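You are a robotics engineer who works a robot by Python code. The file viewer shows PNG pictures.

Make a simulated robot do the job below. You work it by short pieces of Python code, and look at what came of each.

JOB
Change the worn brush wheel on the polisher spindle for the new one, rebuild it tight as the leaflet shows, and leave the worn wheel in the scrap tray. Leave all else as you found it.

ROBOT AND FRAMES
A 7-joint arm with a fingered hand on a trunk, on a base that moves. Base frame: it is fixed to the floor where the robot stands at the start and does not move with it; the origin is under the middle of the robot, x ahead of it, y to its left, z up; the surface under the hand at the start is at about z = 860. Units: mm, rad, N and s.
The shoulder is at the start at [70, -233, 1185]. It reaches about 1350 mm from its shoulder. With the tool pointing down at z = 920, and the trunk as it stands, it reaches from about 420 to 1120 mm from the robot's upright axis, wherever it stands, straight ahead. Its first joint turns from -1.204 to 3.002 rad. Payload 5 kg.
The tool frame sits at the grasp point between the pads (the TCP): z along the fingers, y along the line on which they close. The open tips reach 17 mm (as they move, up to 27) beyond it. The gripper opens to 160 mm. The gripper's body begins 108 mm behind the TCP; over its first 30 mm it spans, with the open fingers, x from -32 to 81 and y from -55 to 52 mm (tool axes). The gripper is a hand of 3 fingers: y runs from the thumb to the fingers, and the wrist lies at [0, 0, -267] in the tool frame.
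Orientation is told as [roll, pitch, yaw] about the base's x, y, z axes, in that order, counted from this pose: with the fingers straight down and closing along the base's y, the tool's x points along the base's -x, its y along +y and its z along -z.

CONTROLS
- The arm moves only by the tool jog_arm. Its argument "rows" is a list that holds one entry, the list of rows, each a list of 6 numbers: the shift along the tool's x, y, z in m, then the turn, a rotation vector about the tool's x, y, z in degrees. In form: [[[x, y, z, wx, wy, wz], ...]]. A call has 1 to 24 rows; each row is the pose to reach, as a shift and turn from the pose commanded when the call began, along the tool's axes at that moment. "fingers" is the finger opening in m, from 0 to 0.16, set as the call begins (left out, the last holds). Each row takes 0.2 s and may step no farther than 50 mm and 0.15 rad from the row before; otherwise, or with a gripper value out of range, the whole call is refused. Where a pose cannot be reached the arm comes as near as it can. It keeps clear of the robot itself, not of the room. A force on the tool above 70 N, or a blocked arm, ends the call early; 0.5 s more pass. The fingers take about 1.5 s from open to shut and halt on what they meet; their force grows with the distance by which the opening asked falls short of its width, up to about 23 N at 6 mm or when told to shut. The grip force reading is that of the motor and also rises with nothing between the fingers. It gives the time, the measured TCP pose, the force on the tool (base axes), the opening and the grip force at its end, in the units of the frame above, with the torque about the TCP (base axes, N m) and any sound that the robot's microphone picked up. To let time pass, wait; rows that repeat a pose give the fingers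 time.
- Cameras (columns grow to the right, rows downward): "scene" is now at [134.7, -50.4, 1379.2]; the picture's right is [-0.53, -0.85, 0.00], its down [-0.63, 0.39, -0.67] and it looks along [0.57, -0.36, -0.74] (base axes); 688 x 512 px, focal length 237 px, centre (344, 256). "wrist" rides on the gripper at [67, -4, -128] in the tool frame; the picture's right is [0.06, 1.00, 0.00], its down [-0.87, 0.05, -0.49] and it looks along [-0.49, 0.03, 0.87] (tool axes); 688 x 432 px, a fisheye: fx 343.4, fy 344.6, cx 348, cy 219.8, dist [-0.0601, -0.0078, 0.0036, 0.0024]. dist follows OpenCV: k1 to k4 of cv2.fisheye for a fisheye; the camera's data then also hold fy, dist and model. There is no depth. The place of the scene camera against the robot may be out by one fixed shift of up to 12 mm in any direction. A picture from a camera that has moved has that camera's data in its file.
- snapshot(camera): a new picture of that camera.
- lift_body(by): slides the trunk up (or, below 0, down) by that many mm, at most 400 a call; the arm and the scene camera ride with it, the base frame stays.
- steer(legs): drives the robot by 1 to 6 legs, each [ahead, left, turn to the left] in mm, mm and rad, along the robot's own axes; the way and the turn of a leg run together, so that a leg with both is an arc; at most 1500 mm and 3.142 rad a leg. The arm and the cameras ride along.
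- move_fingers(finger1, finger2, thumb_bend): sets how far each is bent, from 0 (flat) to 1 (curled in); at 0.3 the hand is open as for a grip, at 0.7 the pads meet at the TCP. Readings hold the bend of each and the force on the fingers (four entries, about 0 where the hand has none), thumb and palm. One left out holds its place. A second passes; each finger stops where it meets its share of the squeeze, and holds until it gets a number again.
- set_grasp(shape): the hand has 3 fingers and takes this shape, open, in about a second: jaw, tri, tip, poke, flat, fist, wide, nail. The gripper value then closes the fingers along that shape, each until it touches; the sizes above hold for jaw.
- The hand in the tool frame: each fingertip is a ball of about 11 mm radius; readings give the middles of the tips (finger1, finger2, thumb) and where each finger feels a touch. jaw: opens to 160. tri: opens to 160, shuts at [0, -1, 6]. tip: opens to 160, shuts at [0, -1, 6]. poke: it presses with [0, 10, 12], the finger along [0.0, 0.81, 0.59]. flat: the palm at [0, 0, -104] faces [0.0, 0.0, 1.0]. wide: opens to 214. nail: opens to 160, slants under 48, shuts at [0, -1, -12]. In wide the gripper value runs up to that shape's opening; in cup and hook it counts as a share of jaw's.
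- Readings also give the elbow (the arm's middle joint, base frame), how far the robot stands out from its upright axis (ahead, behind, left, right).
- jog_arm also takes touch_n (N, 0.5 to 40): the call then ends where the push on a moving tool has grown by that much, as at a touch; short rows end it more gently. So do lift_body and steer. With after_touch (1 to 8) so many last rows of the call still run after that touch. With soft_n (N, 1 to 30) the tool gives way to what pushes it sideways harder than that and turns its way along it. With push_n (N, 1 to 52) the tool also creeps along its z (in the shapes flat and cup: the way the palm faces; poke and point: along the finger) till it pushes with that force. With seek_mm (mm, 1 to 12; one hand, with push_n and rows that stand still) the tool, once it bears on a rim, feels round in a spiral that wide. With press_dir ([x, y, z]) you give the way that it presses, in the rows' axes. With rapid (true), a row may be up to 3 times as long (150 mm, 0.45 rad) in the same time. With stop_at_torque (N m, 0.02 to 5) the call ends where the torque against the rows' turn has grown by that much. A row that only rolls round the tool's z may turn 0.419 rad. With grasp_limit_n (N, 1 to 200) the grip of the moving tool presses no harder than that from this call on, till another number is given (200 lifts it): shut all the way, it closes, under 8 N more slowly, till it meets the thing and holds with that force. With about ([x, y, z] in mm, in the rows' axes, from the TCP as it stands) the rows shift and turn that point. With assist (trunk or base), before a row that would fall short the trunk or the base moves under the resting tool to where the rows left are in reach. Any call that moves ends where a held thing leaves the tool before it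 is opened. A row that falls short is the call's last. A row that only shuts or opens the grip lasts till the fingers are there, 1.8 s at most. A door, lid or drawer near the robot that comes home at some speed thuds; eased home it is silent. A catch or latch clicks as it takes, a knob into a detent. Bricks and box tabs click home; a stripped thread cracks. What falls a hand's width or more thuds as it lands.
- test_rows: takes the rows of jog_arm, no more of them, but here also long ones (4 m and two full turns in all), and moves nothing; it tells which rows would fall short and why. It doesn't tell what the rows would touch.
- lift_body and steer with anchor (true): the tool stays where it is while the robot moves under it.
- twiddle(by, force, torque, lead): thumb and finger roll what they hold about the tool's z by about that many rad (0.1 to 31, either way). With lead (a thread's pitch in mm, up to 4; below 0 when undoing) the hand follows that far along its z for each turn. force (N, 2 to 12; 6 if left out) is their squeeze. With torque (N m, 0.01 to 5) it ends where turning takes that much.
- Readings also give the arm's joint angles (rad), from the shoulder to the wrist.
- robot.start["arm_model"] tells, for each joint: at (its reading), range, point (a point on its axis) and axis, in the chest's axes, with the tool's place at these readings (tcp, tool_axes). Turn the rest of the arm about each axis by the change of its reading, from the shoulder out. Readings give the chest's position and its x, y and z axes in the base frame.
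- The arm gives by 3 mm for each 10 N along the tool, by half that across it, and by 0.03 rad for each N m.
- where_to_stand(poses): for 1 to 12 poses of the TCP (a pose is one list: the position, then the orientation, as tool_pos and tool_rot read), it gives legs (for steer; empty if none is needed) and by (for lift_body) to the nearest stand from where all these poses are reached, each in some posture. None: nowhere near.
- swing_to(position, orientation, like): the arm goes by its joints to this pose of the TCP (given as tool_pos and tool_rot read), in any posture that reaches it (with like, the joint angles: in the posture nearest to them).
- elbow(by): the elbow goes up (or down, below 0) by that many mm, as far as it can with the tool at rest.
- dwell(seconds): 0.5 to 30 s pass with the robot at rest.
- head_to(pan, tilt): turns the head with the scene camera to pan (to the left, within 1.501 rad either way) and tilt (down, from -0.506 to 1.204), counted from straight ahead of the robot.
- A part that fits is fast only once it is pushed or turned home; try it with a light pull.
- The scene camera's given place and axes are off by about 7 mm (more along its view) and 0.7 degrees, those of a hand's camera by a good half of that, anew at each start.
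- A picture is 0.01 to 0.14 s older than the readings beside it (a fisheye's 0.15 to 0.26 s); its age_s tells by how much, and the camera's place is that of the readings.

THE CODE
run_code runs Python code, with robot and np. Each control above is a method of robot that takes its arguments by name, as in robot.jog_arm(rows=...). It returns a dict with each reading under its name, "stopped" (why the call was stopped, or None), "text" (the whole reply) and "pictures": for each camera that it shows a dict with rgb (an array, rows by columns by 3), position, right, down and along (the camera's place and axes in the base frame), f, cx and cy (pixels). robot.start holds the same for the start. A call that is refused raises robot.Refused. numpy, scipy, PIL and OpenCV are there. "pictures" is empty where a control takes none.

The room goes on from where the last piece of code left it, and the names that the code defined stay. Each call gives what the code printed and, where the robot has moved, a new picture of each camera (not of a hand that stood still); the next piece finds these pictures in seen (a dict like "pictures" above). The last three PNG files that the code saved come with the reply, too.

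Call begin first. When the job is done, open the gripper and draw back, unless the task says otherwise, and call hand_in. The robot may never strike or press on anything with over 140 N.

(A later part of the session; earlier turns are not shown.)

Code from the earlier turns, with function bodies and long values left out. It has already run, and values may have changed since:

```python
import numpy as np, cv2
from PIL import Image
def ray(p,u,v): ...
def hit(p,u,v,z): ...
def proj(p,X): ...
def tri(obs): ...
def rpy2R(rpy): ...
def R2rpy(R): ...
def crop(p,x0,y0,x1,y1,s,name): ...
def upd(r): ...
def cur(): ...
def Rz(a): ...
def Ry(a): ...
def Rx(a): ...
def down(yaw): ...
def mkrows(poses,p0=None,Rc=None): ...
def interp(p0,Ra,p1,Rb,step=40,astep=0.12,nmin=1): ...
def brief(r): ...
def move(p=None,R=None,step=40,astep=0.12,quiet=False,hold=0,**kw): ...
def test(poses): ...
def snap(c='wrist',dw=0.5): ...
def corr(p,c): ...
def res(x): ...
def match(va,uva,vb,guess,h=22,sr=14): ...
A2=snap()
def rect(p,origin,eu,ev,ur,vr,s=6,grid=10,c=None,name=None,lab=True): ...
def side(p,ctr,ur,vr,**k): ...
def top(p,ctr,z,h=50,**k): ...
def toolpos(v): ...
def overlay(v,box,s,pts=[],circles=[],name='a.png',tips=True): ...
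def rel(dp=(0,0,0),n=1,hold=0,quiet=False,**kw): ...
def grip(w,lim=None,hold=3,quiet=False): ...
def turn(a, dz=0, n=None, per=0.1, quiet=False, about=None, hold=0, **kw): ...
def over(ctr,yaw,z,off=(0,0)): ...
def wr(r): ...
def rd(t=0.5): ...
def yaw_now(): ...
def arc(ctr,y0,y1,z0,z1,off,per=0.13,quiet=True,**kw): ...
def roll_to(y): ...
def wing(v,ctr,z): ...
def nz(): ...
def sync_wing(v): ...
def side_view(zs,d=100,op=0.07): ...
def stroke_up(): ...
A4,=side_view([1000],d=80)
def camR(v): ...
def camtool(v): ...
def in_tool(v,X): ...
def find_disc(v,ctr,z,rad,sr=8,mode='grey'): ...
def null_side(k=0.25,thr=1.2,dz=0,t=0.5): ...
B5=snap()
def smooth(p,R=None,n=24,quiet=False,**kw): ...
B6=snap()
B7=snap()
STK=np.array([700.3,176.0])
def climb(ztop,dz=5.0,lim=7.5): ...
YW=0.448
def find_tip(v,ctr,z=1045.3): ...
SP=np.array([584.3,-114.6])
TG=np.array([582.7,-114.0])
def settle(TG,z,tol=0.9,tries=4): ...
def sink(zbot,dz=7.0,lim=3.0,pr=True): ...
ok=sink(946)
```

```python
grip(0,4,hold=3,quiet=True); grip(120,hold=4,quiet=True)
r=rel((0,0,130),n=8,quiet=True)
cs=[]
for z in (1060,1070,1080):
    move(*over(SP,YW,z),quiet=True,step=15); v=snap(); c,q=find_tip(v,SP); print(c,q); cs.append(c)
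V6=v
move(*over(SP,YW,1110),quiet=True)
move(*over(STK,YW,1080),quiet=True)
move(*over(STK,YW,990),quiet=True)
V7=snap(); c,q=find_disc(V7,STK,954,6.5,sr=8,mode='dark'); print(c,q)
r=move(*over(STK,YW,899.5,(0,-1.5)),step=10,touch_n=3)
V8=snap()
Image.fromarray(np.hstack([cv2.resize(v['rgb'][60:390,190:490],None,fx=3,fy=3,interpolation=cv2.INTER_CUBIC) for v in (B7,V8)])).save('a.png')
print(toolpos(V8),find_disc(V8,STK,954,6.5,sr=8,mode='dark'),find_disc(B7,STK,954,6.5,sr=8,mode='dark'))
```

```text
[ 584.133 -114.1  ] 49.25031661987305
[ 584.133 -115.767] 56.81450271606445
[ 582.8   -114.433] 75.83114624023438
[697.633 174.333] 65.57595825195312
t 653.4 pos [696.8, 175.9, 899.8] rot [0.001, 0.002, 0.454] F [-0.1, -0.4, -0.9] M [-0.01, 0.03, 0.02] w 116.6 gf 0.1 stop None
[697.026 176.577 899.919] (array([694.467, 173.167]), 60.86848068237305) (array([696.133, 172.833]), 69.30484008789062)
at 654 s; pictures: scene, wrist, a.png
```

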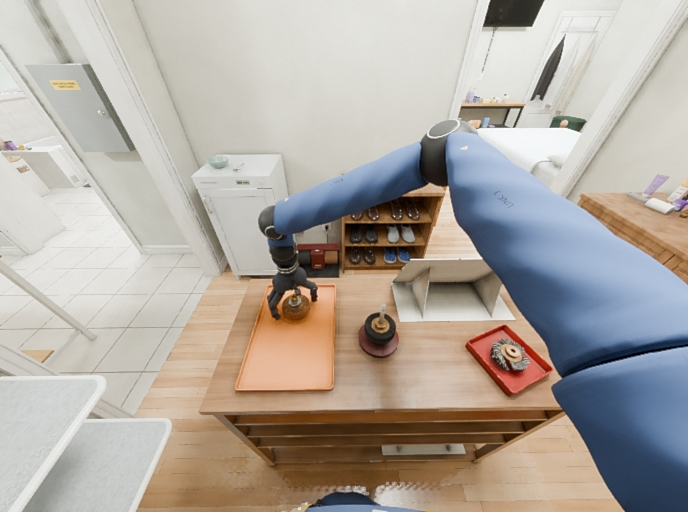

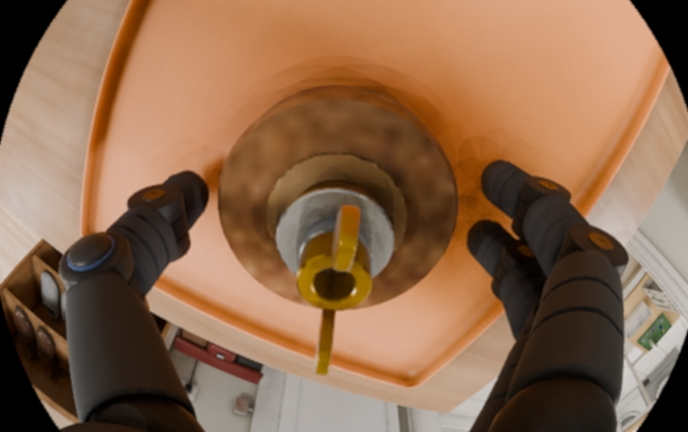

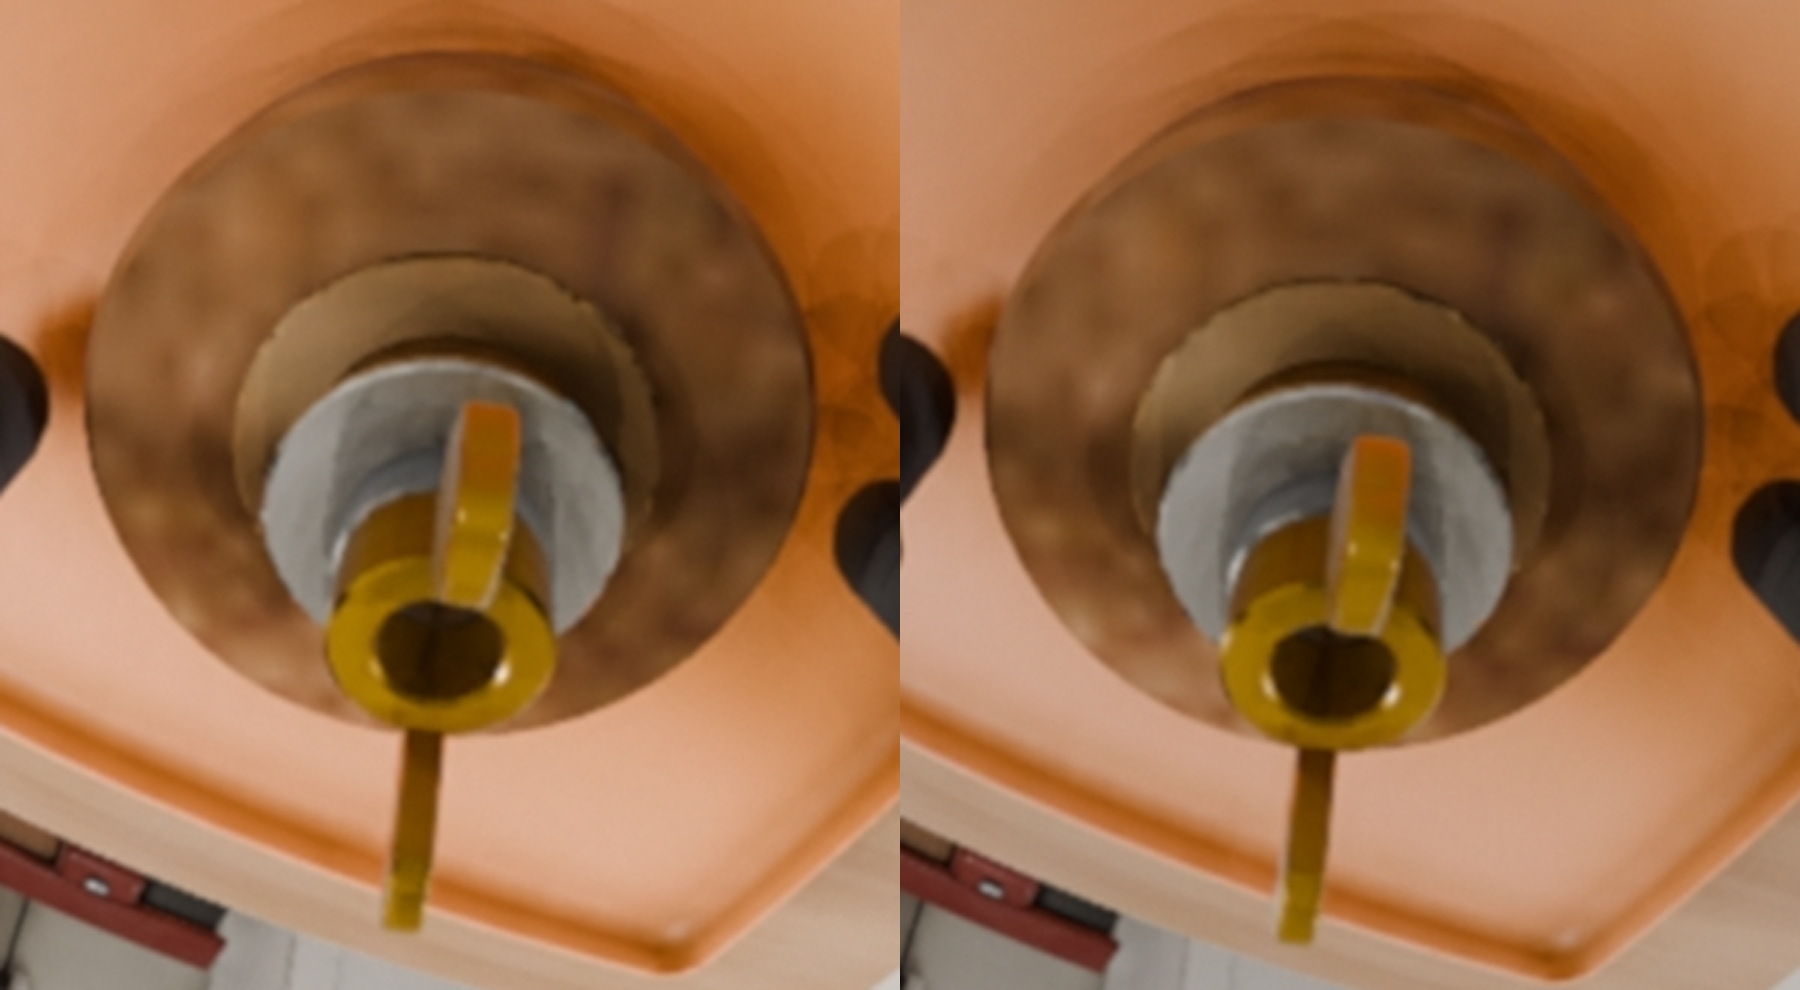

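```python
def off_vs(ref,v,uv=(338,170),h=45,dist=132):
    m,q=match(ref,uv,v,uv,h=h,sr=16); d=m-np.array(uv)
    # pixel shift -> tool frame shift of the thing (mm)
    ty=d[0]*dist/343; tx=-d[1]*dist/344/0.93
    return np.array([tx+0.06*ty,ty-0.06*tx,0]),q
for i in range(4):
    t,q=off_vs(B7,V8); print(t,q)
    if abs(t[0])<0.8 and abs(t[1])<2: break
    rel(V8['tR']@t*0.85,quiet=True); V8=snap()
r=grip(0,6,hold=6); rd(1.0)
r=grip(0,18,hold=4); r=rd(1.0); print(r.get('touch'))
V9=snap(); print(toolpos(V9))
smooth(cur()[0]+[0,0,25],n=8); rd()
V10=snap(); print(off_vs(B5,V10), off_vs(B6,V10))
Image.fromarray(np.hstack([cv2.resize(v['rgb'][60:390,190:490],None,fx=3,fy=3,interpolation=cv2.INTER_CUBIC) for v in (B6,V10)])).save('a.png')
```

```text
[-3.677 -0.816  0.   ] 0.9706938
[0.229 0.996 0.   ] 0.97230923
t 657.4 pos [699.8, 175.5, 900.3] rot [0.001, 0.002, 0.454] F [1.0, -1.1, 0.7] M [0.02, 0.02, -0.01] w 89.9 gf 6.4 stop None
    [3.1, 2.8, 0.0, 0.1, 6.2, 0.1] [[14.3, 53.9, 5.4], [-15.3, 52.8, 5.6], [-0.3, -60.7, 4.6]] [0.08, 0.21, -0.13]
  yaw 0.454 z 900.3 Ftool [-0.3 -0.3  0.2] Taxis -0.17 ff [3.1, 2.8, 0.1, 0.1, 6.2, 0.1] tips [[14.3, 53.9, 5.4], [-15.3, 52.8, 5.6], [-0.3, -60.7, 4.6]] stop None
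t 659.3 pos [699.8, 175.5, 900.4] rot [0.001, 0.002, 0.454] F [0.7, -0.3, 0.9] M [0.02, 0.01, 0.02] w 88.8 gf 18.5 stop None
    [8.6, 8.7, 0.0, 0.1, 17.1, 0.0] [[15.3, 52.8, 5.7], [-14.9, 52.2, 5.7], [0.6, -59.7, 4.7]] [0.67, 0.07, 0.46]
  yaw 0.454 z 900.4 Ftool [-0.3 -0.4 -0.2] Taxis -0.15 ff [8.6, 8.8, 0.0, 0.0, 17.3, 0.0] tips [[15.3, 52.8, 5.7], [-14.9, 52.2, 5.7], [0.6, -59.7, 4.7]] stop None
[[13.2, 45.9, 6.4], [-13.6, 45.6, 6.6], [2.1, -51.6, 4.1]]
[700.076 176.327 900.219]
t 662.7 pos [700.9, 176.0, 925.1] rot [0.001, 0.002, 0.454] F [0.9, -0.5, -2.4] M [0.04, -0.01, 0.01] w 89.0 gf 17.7 stop None
  yaw 0.454 z 925.1 Ftool [ 0.1 -0.   2.3] Taxis -0.00 ff [8.8, 8.7, 0.0, 0.0, 17.2, 0.1] tips [[15.3, 52.8, 5.7], [-14.9, 52.2, 5.7], [0.6, -59.7, 4.7]] stop None
(array([ 0.289, -0.296,  0.   ]), np.float32(0.87484664)) (array([ 0.288, -0.471,  0.   ]), np.float32(0.98484135))
at 664 s; pictures: scene, wrist, a.png
```

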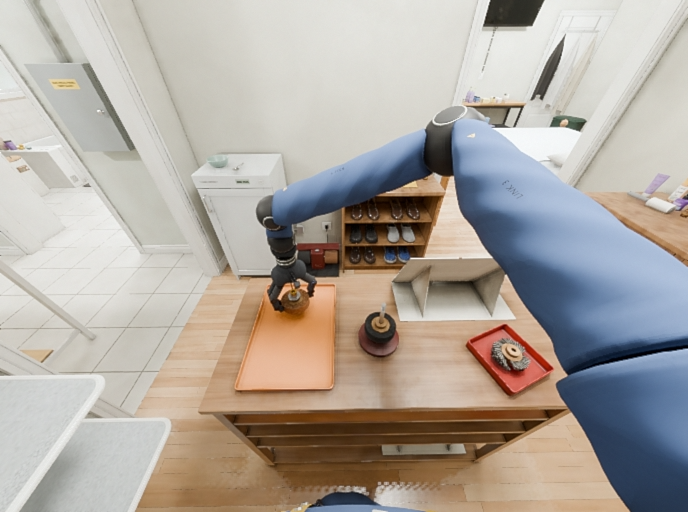

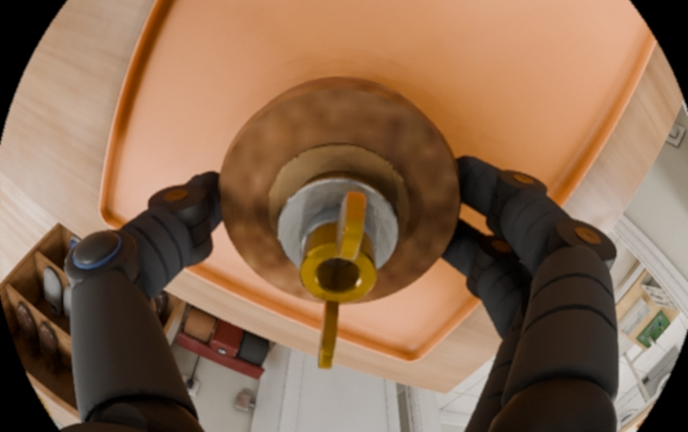

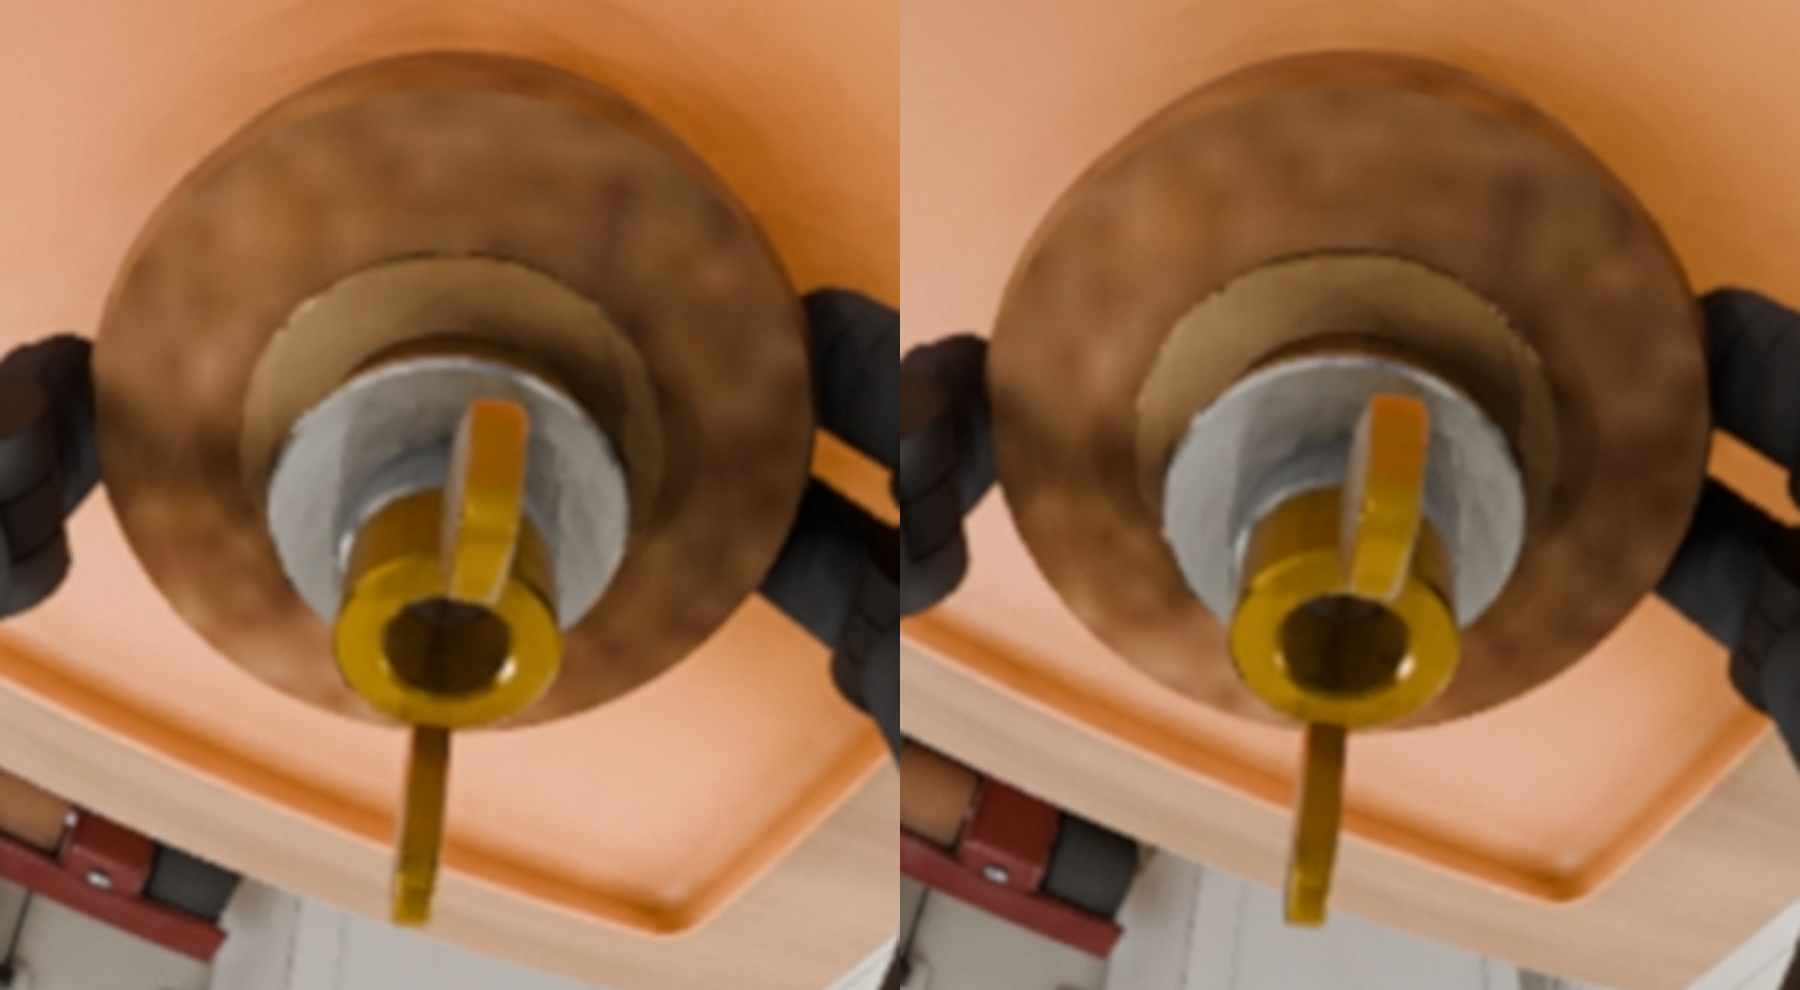

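```python
smooth([690,150,1030],n=12,quiet=True)
smooth([640,50,1110],n=14,quiet=True)
TG=np.array([583.4,-114.0])
smooth(np.r_[TG,1100],down(YW),n=18,quiet=True)
v=settle(TG,1087,tol=0.8,tries=5)
for i in range(14):
    r=rel(null_side(k=0.4,thr=0.9,dz=-1.3),n=2,quiet=True); r=upd(robot.dwell(seconds=0.5)); F=np.array(r['mean force']); print(r['tool_pos'],r['tool_rot'],F,r['moment'])
    if F[2]>1.5: break
V11=snap()
crop(V11,190,60,490,390,3,'a.png')
```

```text
at [ 583.76  -112.806 1100.119] [0.001, 0.002, 0.446]
  at [ 584.26  -114.206 1087.769] [0.001, 0.002, 0.446]
  at [ 583.06  -113.656 1085.269] [0.001, 0.002, 0.446]
[581.0, -114.1, 1085.2] [0.001, 0.002, 0.446] [ 0.17 -0.15 -1.93] [0.01, 0.02, 0.01]
[582.6, -113.0, 1082.3] [0.001, 0.002, 0.446] [-0.13 -0.17 -1.87] [0.04, 0.01, -0.03]
[583.4, -113.5, 1081.1] [0.001, 0.002, 0.446] [ 0.11 -0.28 -2.27] [-0.03, -0.02, 0.01]
[582.9, -111.7, 1080.6] [0.001, 0.002, 0.446] [ 0.16  0.2  -2.04] [0.01, 0.02, -0.03]
[583.5, -113.7, 1079.0] [0.001, 0.0, 0.446] [ 0.42  0.13 -1.72] [0.0, -0.04, -0.03]
[583.4, -114.2, 1077.1] [0.001, 0.0, 0.446] [ 1.11  0.91 -1.86] [0.05, -0.02, 0.0]
[582.4, -113.4, 1076.3] [0.0, 0.0, 0.446] [ 1.49 -0.25 -1.19] [0.01, -0.01, -0.03]
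[582.5, -112.2, 1074.0] [0.001, 0.0, 0.446] [ 0.68  0.46 -1.94] [0.02, -0.01, 0.02]
[583.1, -114.3, 1074.1] [0.001, 0.002, 0.446] [ 0.22  0.11 -2.12] [-0.07, -0.04, -0.01]
[584.0, -114.4, 1070.9] [0.001, 0.002, 0.446] [ 0.48  0.31 -2.03] [0.0, -0.02, -0.01]
[584.9, -113.6, 1068.9] [0.001, 0.002, 0.446] [ 0.35  0.08 -2.04] [0.01, 0.02, 0.0]
[584.9, -113.6, 1069.0] [0.001, 0.002, 0.446] [-0.03  0.07 -1.8 ] [-0.03, -0.02, 0.05]
[584.7, -113.0, 1068.3] [0.001, 0.002, 0.446] [-0.04  0.04 -2.22] [0.01, 0.01, -0.03]
[583.3, -114.0, 1067.2] [0.001, 0.002, 0.446] [-0.16 -0.39 -2.06] [0.03, 0.03, 0.02]
at 693 s; pictures: scene, wrist, a.png
```

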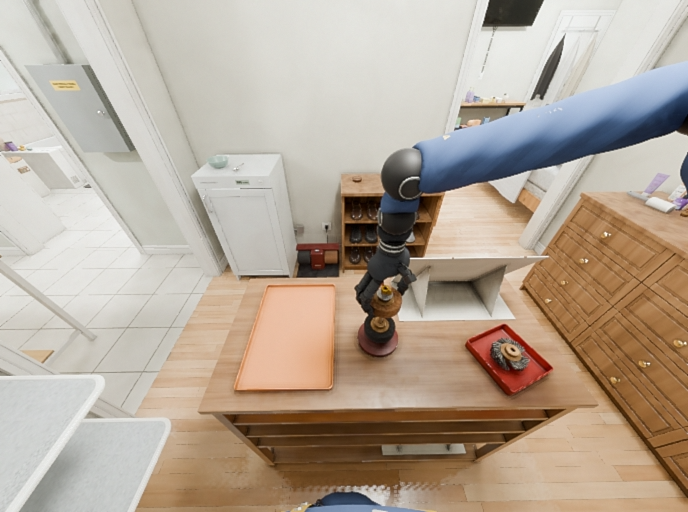

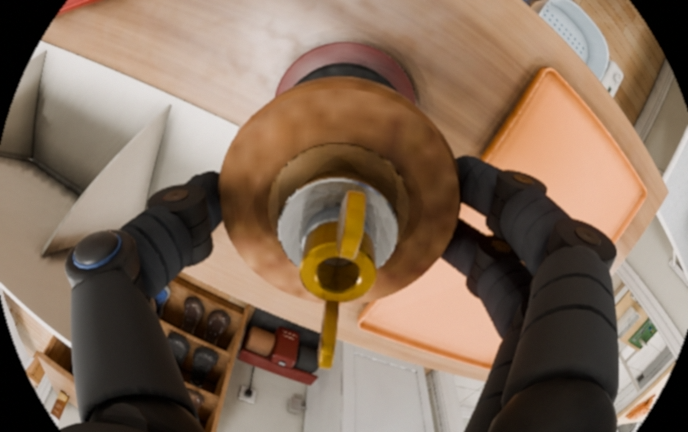

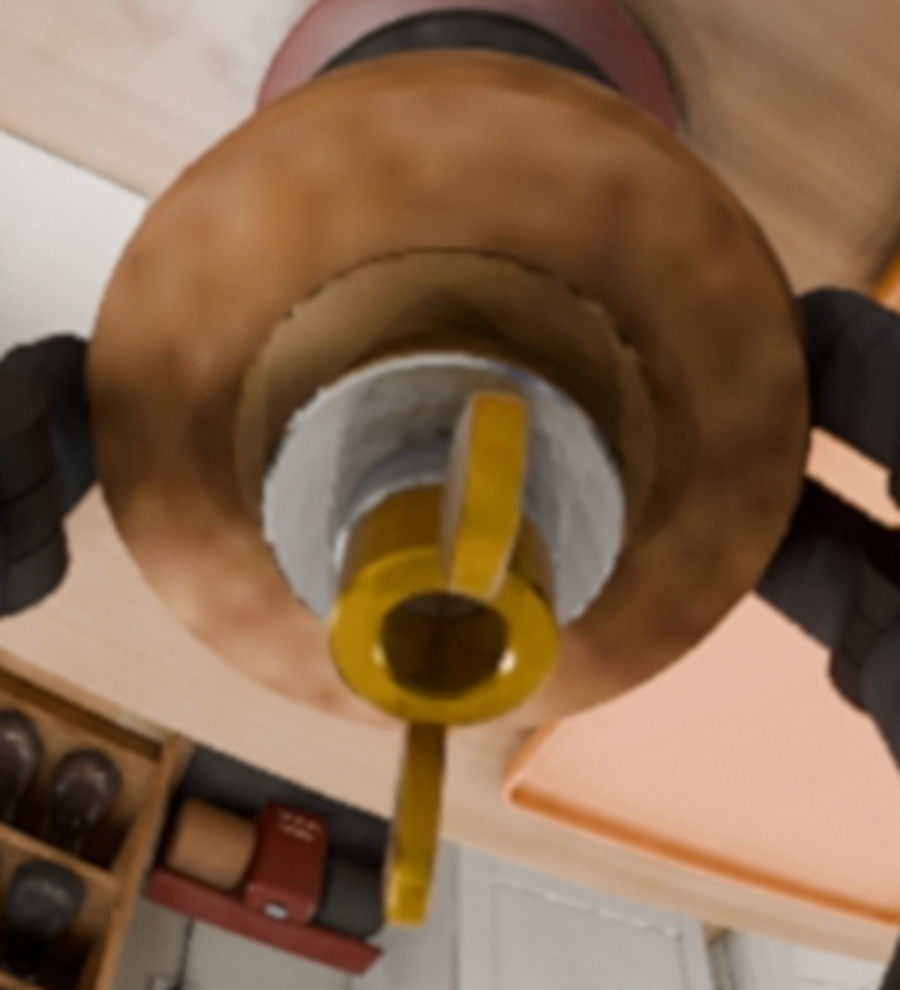

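```python
ok=sink(1029,dz=5)
ref=snap()
def rider(v):
    m1,q1=match(ref,(338,283),v,(338,283),h=18,sr=20)   # nut's top ring
    m2,q2=match(ref,(290,215),v,(290,215),h=16,sr=20)   # flange's rim, left
    return m1-[338,283],q1,m2-[290,215],q2
def creep(zbot,dz=1.5,tol=5):
    global vlast
    while cur()[0][2]>zbot:
        r=rel(null_side(dz=-dz),n=2,quiet=True); vlast=snap(); r=vlast['r']; F=np.array(r['mean force'])
        d1,q1,d2,q2=rider(vlast); print(r['tool_pos'],F,d1.round(1),round(q1,2),d2.round(1),round(q2,2))
        if np.abs(d1).max()>tol or np.abs(d2).max()>tol or F[2]>2: return False
    return True
if ok: print(creep(1005))
Image.fromarray(np.hstack([cv2.resize(v['rgb'][60:390,190:490],None,fx=3,fy=3,interpolation=cv2.INTER_CUBIC) for v in (ref,vlast)])).save('a.png')
```

```text
[585.1, -112.0, 1061.6] [0.001, 0.002] [ 0.15  0.05 -2.09] None
[583.8, -111.8, 1056.6] [0.001, 0.002] [-0.2  -0.2  -1.88] None
[583.4, -114.2, 1052.6] [0.003, 0.002] [-1.01  1.76 -2.1 ] None
[585.0, -111.7, 1046.3] [0.001, 0.002] [ 0.06 -0.25 -2.16] None
[582.7, -112.5, 1042.0] [0.001, 0.002] [ 0.17 -0.33 -1.57] None
[584.2, -113.6, 1036.7] [0.001, 0.002] [-0.01  0.08 -2.46] None
[583.5, -111.7, 1030.8] [0.001, 0.0] [ 2.39 -0.6  -1.48] None
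[583.9, -111.9, 1029.0] [0.001, 0.002] [-0.07  0.56 -2.32] None
[584.6, -112.9, 1027.8] [-0.27  0.06 -2.05] [-0.1  0.1] 1.0 [0.  0.4] 1.0
[583.4, -112.3, 1026.1] [-0.05  0.11 -1.77] [-0.   0.1] 1.0 [0.  0.4] 1.0
[583.8, -111.8, 1025.5] [-0.12 -1.16 -1.77] [-0.3  0.5] 0.99 [-0.1  0.2] 0.99
[584.4, -112.5, 1023.8] [-0.2  -0.36 -2.06] [-0.2  0.5] 0.99 [0.  0.4] 1.0
[584.7, -112.1, 1023.2] [ 0.23 -0.49 -2.26] [-0.3  0. ] 0.99 [-0.3 -0.2] 0.99
[583.3, -110.9, 1021.2] [-0.35  0.1  -1.94] [-0.2  0.1] 0.99 [-0.2  0. ] 0.99
[584.5, -111.4, 1018.4] [-0.29 -0.64 -2.02] [-0.2  0.4] 0.98 [-0.   0.3] 0.99
[585.1, -112.3, 1017.3] [-0.4  -2.23 -2.  ] [-0.7  0.4] 0.98 [-0.9  1.2] 0.99
[585.1, -112.9, 1016.1] [-0.05  0.09 -2.39] [-0.2  0.4] 0.98 [-0.2 -0.1] 0.99
[583.6, -112.8, 1014.2] [ 0.11 -0.38 -1.98] [-0.2  0.1] 0.98 [-0.2 -0.3] 0.99
[584.8, -114.6, 1013.7] [ 0.21  0.54 -1.48] [-0.   0.4] 0.97 [0.1 0.4] 0.99
[584.1, -114.9, 1013.0] [ 0.29  0.67 -2.18] [-0.1  0.3] 0.98 [0.1 0.5] 0.99
[584.5, -113.6, 1010.9] [-0.49  0.87 -1.61] [0.  0.3] 0.97 [-0.1  0.6] 0.99
[585.0, -113.3, 1010.1] [-0.44  0.89 -2.05] [-0.1  0.3] 0.97 [-0.1  0.6] 0.99
[585.2, -113.4, 1007.2] [-0.25  1.1  -1.58] [0.  0.1] 0.96 [-0.   0.7] 0.99
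[585.0, -114.2, 1006.7] [ 0.2  -0.21 -2.14] [-0.5 -0.2] 0.94 [-0.2 -0.2] 0.99
[583.9, -114.1, 1003.3] [ 0.08  0.35 -1.93] [-0.4 -0.2] 0.94 [-0.2 -0.2] 0.99
True
at 725 s; pictures: scene, wrist, a.png
```

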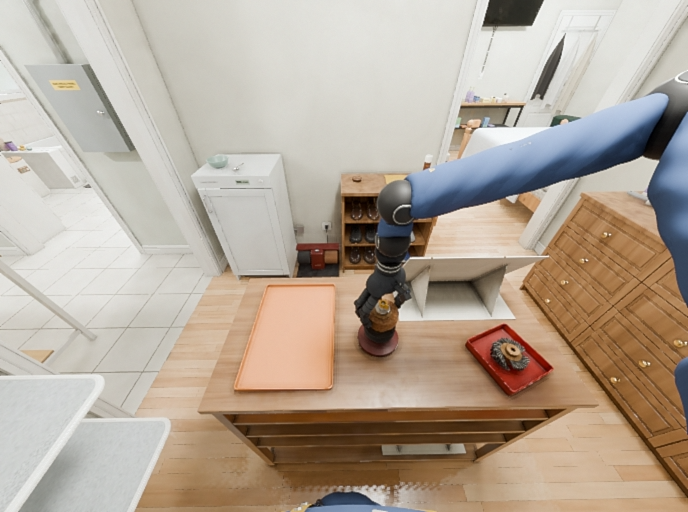

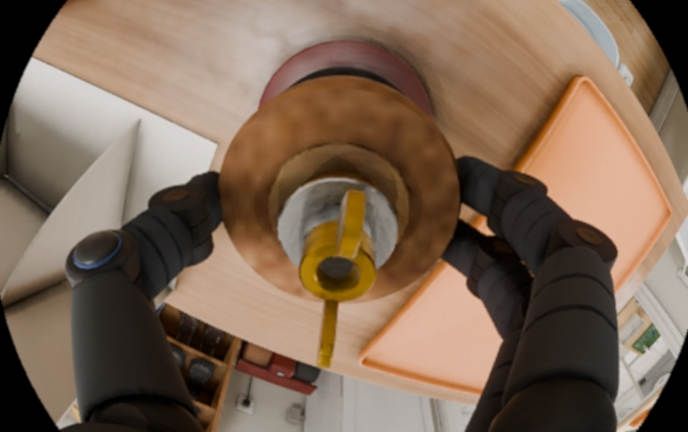

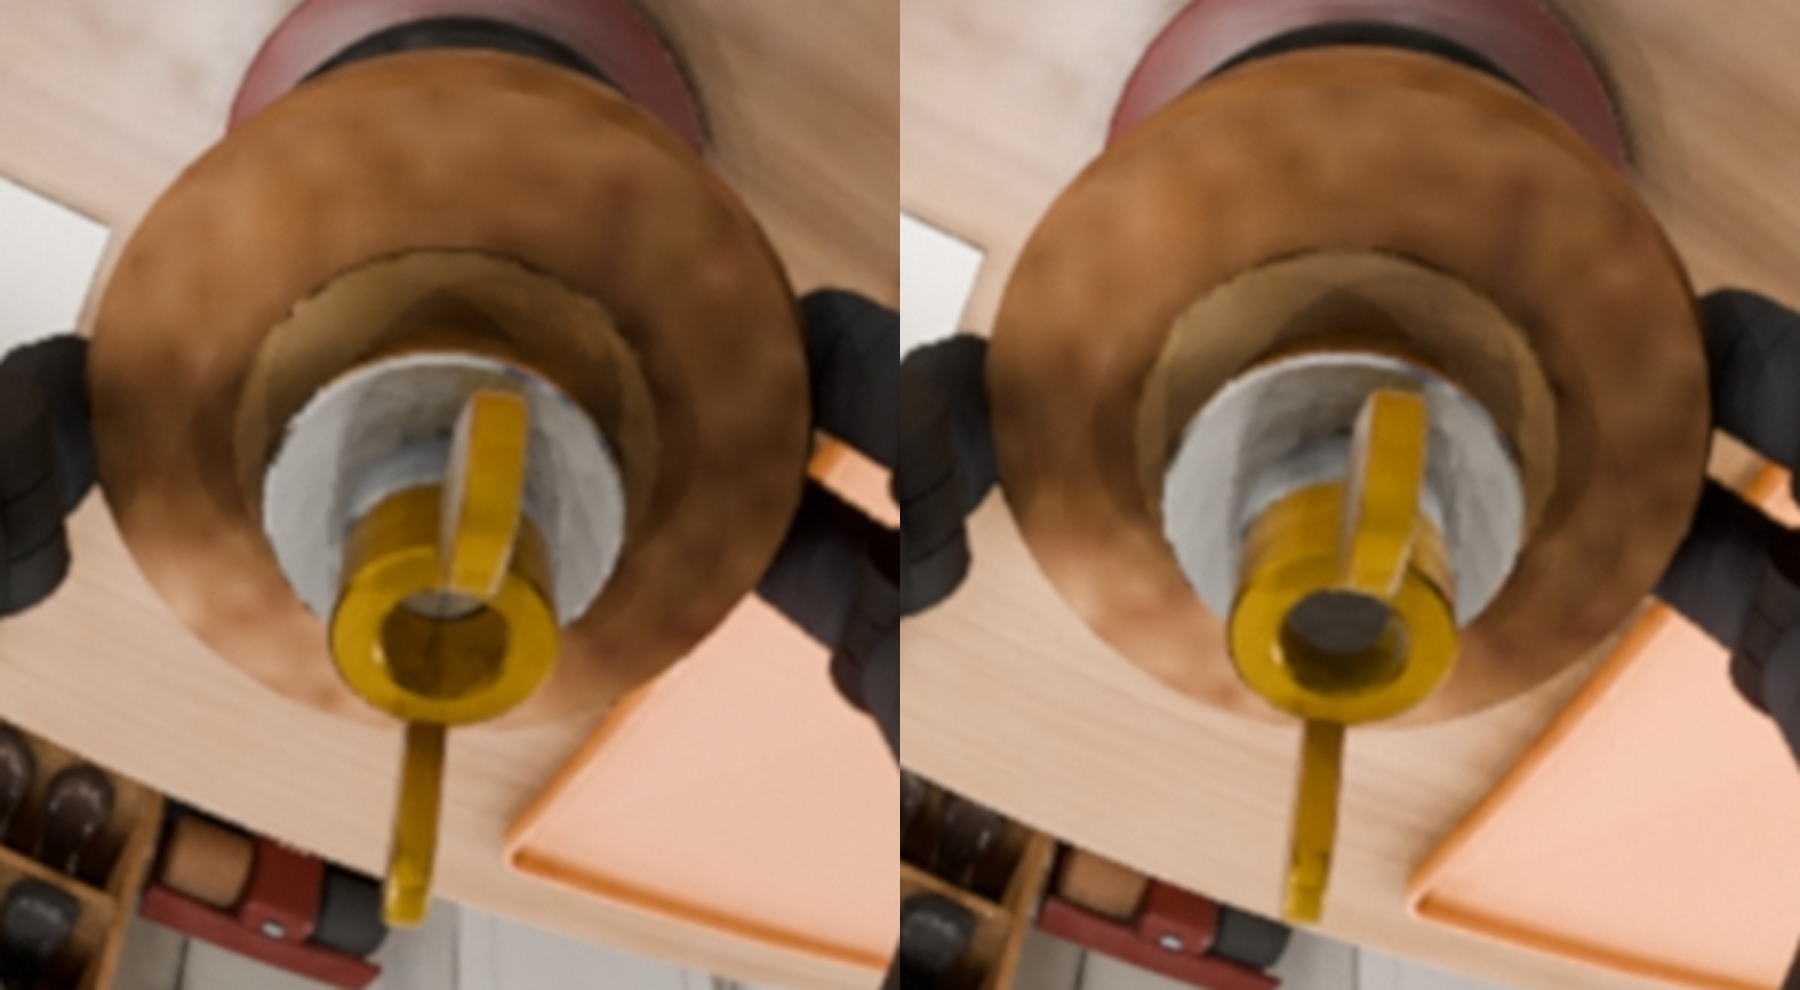

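```python
for i in range(14):
    r=rel(null_side(dz=-1.4),n=2,quiet=True); r=upd(robot.dwell(seconds=0.5)); F=np.array(r['mean force']); print(r['tool_pos'],F)
    if F[2]>-0.3 and r['tool_pos'][2]<996: break
    if F[2]>2: break
V12=snap()
if cur()[0][2]<996:
    grip(0,4,hold=3,quiet=True); grip(120,hold=4,quiet=True)
    r=rel((0,0,125),n=8,quiet=True)
    V13=snap(); print(find_disc(V13,SP,1045,5.6),wing(V13,SP,1056))
    grip(70,quiet=True)
    A6,A7=side_view([1000,930],d=95)
    Image.fromarray(np.hstack([side(v,SP,(-40,40),(1000,1075),s=10) for v in (A4,A6)])).save('a.png')
    Image.fromarray(np.hstack([side(v,SP,(-70,70),(860,1060),s=6) for v in (A2,A7)])).save('b.png')
```

```text
[585.1, -112.1, 1002.8] [ 0.12  0.37 -2.14]
[586.1, -113.5, 1001.2] [ 0.66  2.28 -1.59]
[584.6, -114.0, 999.6] [-0.37 -0.72 -4.03]
[583.5, -112.6, 998.7] [-0.29 -0.98 -2.89]
[585.0, -112.1, 999.4] [-0.03 -0.1  -1.4 ]
[584.3, -113.3, 997.5] [ 3.26 -0.27 -1.09]
[584.8, -114.3, 995.7] [-0.25  0.43 -1.71]
[585.6, -112.7, 993.1] [ 0.04 -0.58 -1.5 ]
[584.9, -112.7, 992.8] [-0.56 -2.04 -1.4 ]
[585.7, -113.9, 992.2] [0.14 0.55 0.18]
(array([ 583.967, -114.433]), 143.4208526611328) (np.float64(0.3258386404321003), 1706)
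at 758 s; pictures: scene, wrist, a.png, b.png
```

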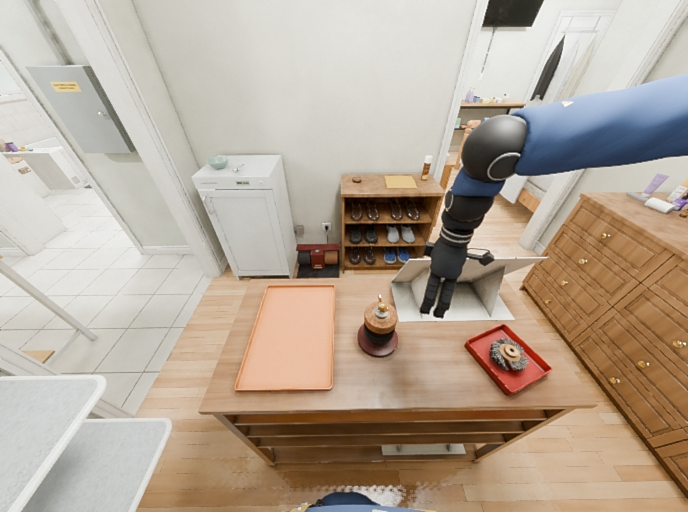

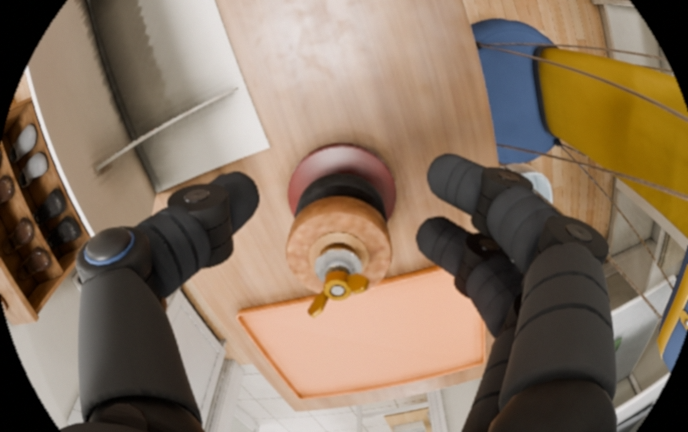

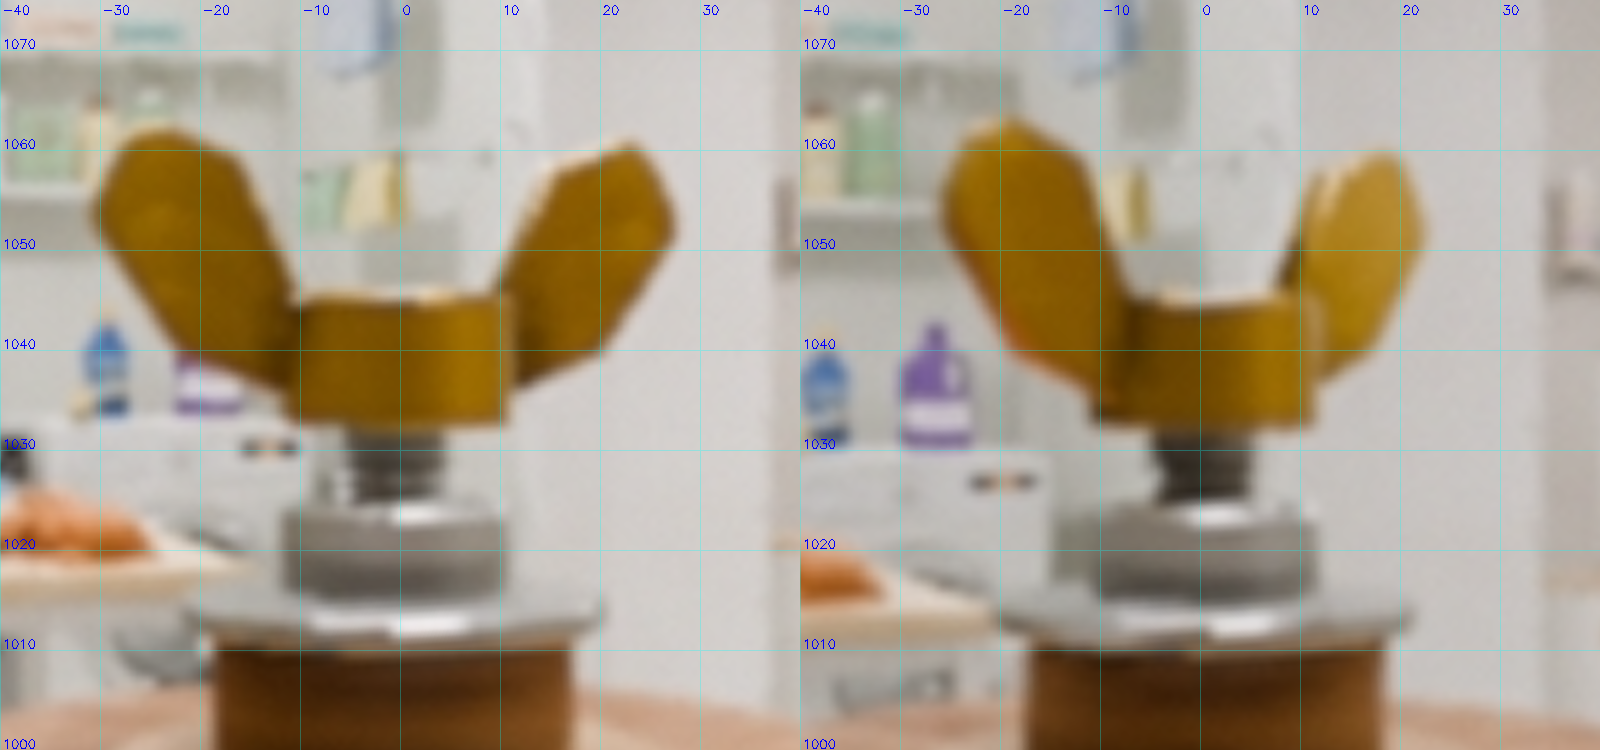

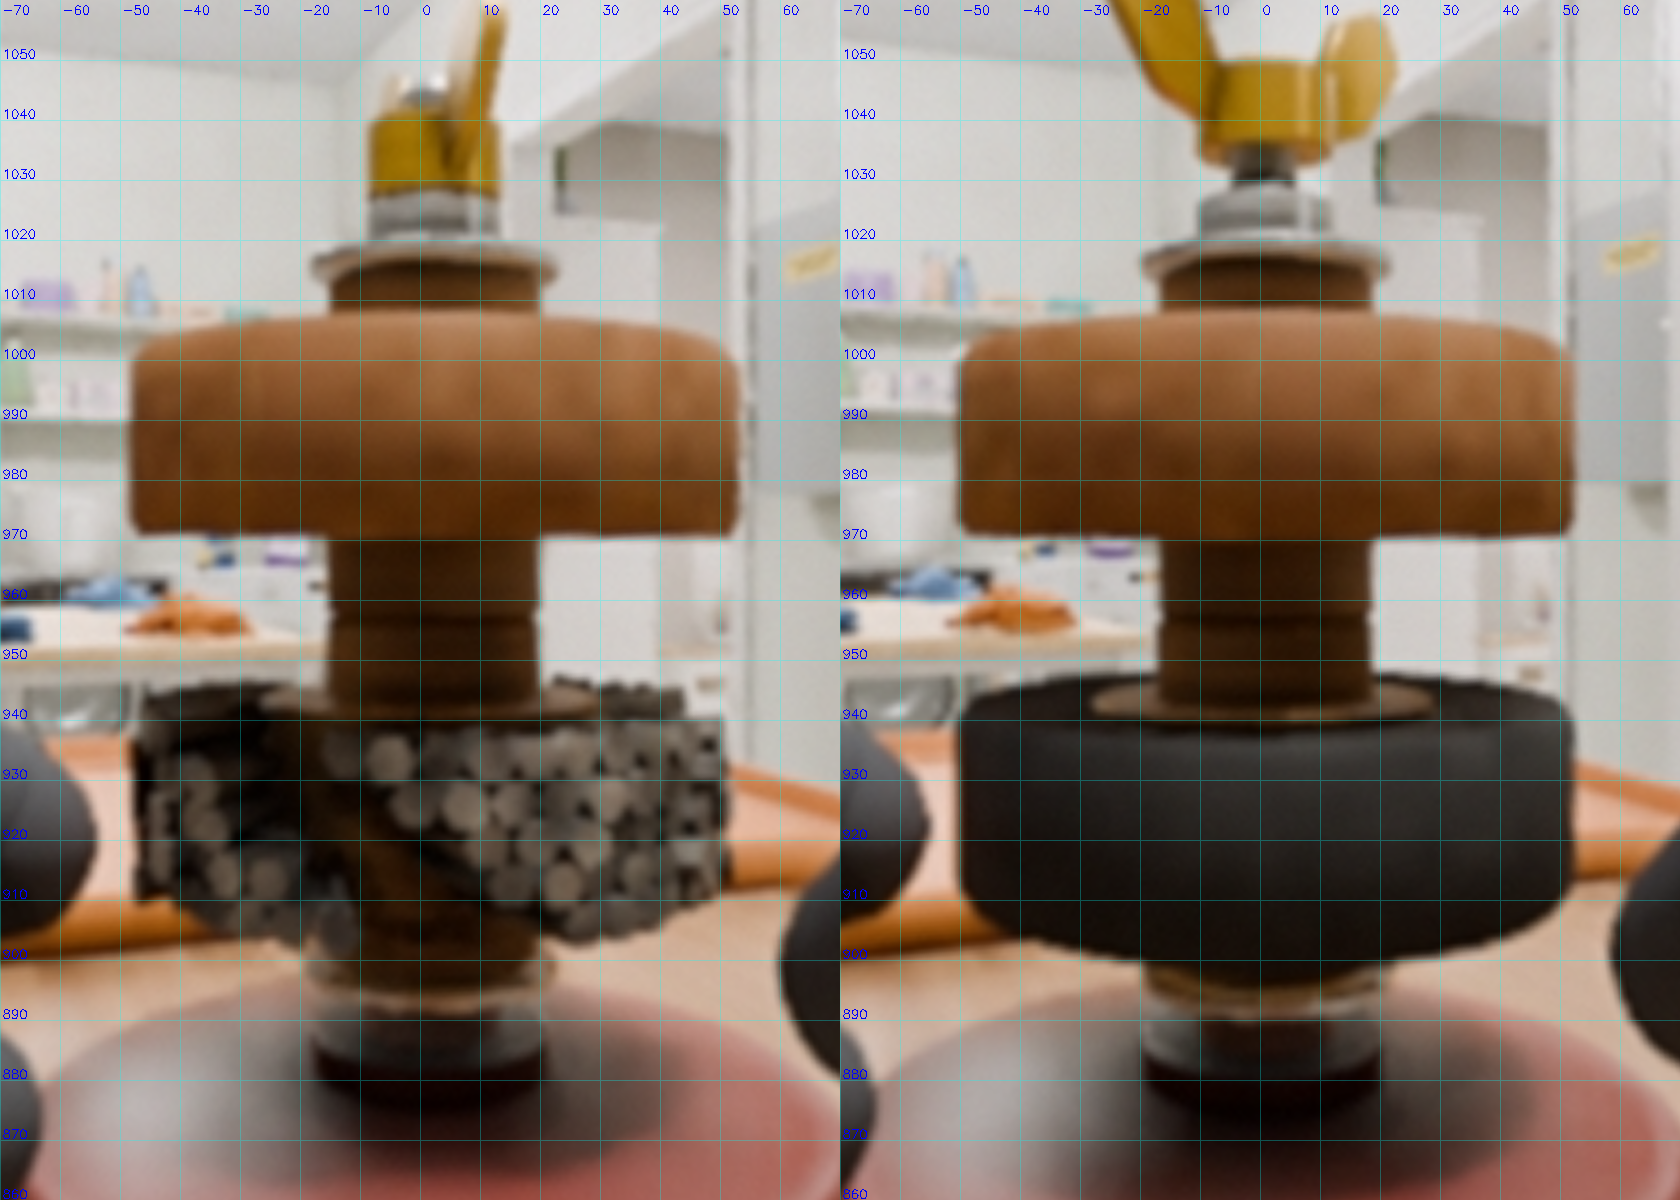

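```python
SP=np.array([584.2,-114.5])
nut={'w':0.326,'rot':21.4}
move(np.r_[SP,1110],down(1.2),quiet=True)
v=snap(); print(find_disc(v,SP,1045,5.6),wing(v,SP,1056)); sync_wing(v)
def stroke_dn(tq=0.14):
    z=nz()+23
    if cur()[0][2]<z+32: move(cur()[0]*[1,1,0]+[0,0,z+36],quiet=True)
    w=(nut['w']+0.5)%np.pi-0.5+np.pi      # 2.64 .. 5.78
    if w-0.4>4.4: print('awkward',w); w-=np.pi
    y0=w-0.4; y1=max(w-0.72-np.pi,-1.2)
    roll_to(y0)
    move(*over(SP,y0,z+34,(-7.5,0)),fingers=0.024,hold=2,quiet=True)
    r=move(*over(SP,y0,z,(-7.5,0)),step=10,touch_n=4,quiet=True)
    if r['stopped']: wr(r); return False
    r=arc(SP,y0,y1,z,z-1.25,(-7.5,0),stop_at_torque=tq,quiet=False)
    d=(yaw_now()+0.72)-w
    nut['rot']+=d; nut['w']+=d
    turn(0.2,about=(-7.5,0,0),quiet=True)
    rel((0,0,36),quiet=True)
    return not r['stopped']
tl=[]
for i in range(3):
    ok=stroke_dn()
    T7=snap(); tl.append(top(T7,SP,1045,36,s=7))
    if not sync_wing(T7) or not ok: break
print(nut,nz())
Image.fromarray(np.hstack(tl)).save('a.png')
```

```text
(array([ 584.2  , -114.667]), 159.07383728027344) (np.float64(0.3268485751402599), 3696)
wing 0.326 delta 0.0 3734
  yaw 1.271 z 1052.7 Ftool [ 0.7  0.4 -1.2] Taxis 0.03 ff [0.0, 0.8, 0.1, 0.1, 1.1, 0.1] tips [[14.8, 22.4, 6.3], [-15.1, 21.4, 6.7], [-0.1, -23.4, 5.3]] stop None
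  yaw -0.395 z 1054.9 Ftool [ 0.5  0.4 -0.9] Taxis 0.02 ff [0.0, 1.7, 0.0, 0.0, 0.0, 0.1] tips [[14.8, 22.4, 6.3], [-15.1, 21.4, 6.7], [-0.1, -23.4, 5.3]] stop None
wing 0.396 delta 0.071 2188
  yaw 1.344 z 1053.2 Ftool [ 1.3  0.7 -0.4] Taxis 0.05 ff [0.0, 2.0, 0.0, 0.1, 0.0, 0.0] tips [[14.8, 22.4, 6.3], [-14.9, 23.4, 6.4], [-0.1, -23.4, 5.3]] stop None
  yaw -0.328 z 1053.5 Ftool [-0.9 -1.6 -0.1] Taxis 0.04 ff [0.0, 0.0, 0.0, 0.1, 1.6, 0.0] tips [[14.8, 22.4, 6.3], [-14.8, 23.0, 5.4], [-0.1, -23.4, 5.3]] stop None
wing 0.417 delta 0.025 2324
  yaw 1.359 z 1051.9 Ftool [ 0.4  1.4 -0.4] Taxis 0.04 ff [0.1, 1.2, 0.1, 0.1, 0.7, 0.0] tips [[14.8, 22.4, 6.3], [-15.4, 23.9, 5.6], [-0.1, -23.4, 5.3]] stop None
  yaw -0.302 z 1050.7 Ftool [ 0.  -1.6 -0.5] Taxis 0.03 ff [0.1, 0.0, 0.0, 0.0, 1.8, 0.1] tips [[14.8, 22.4, 6.3], [-14.9, 22.5, 6.6], [-0.1, -23.4, 5.3]] stop None
wing 0.37 delta -0.048 2287
{'w': np.float64(-9.054289369648497), 'rot': np.float64(12.0197106303515)} 1028.7824909033866
at 801 s; pictures: scene, wrist, a.png
```

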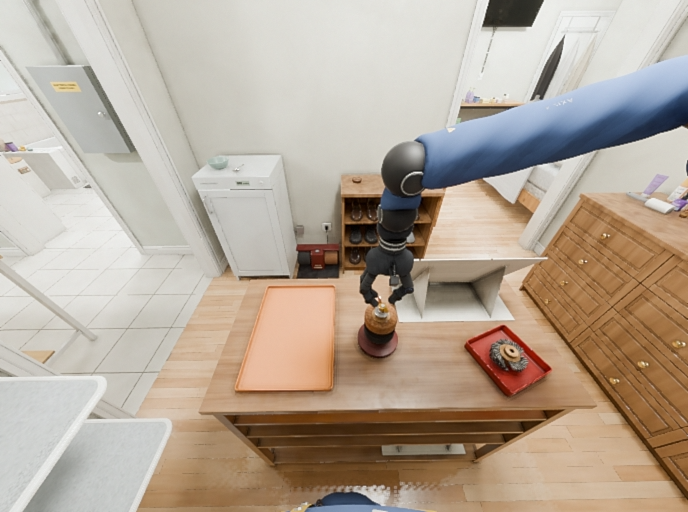

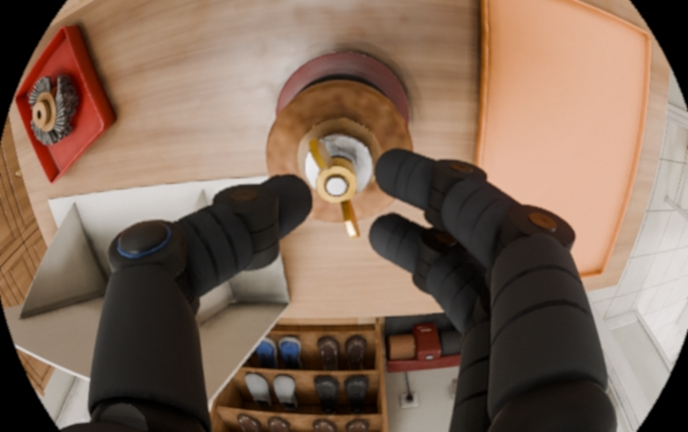

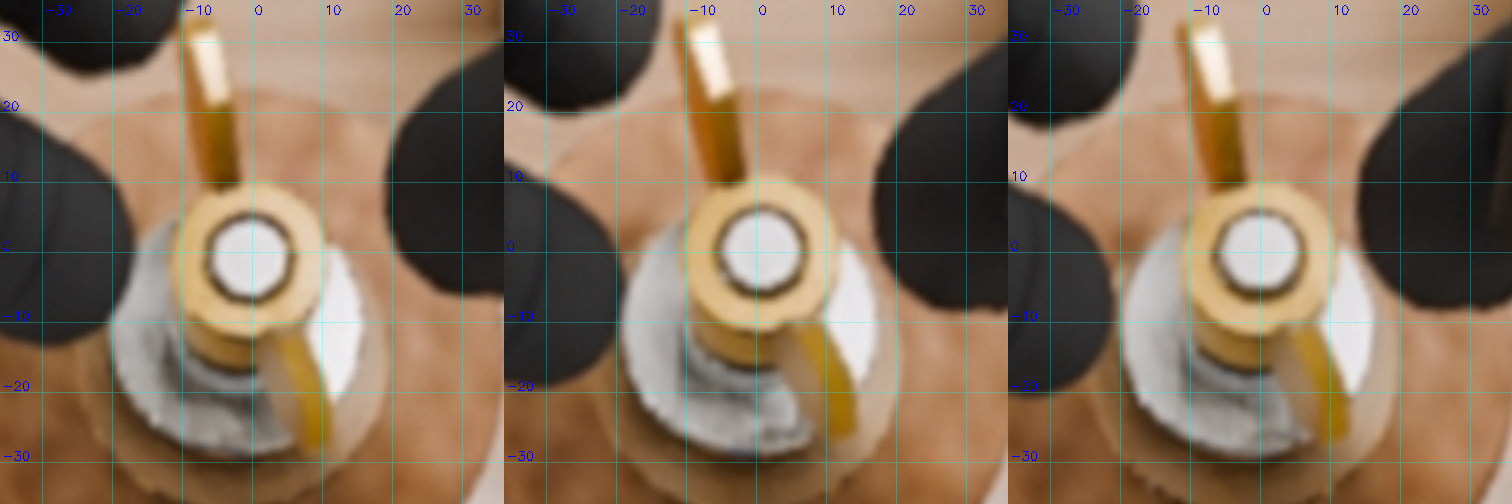

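```python
A8,=side_view([1000],d=85)
Image.fromarray(np.hstack([side(v,SP,(-40,40),(1000,1075),s=10) for v in (A6,A8)])).save('a.png')
```

```text
at 812 s; pictures: scene, wrist, a.png
```

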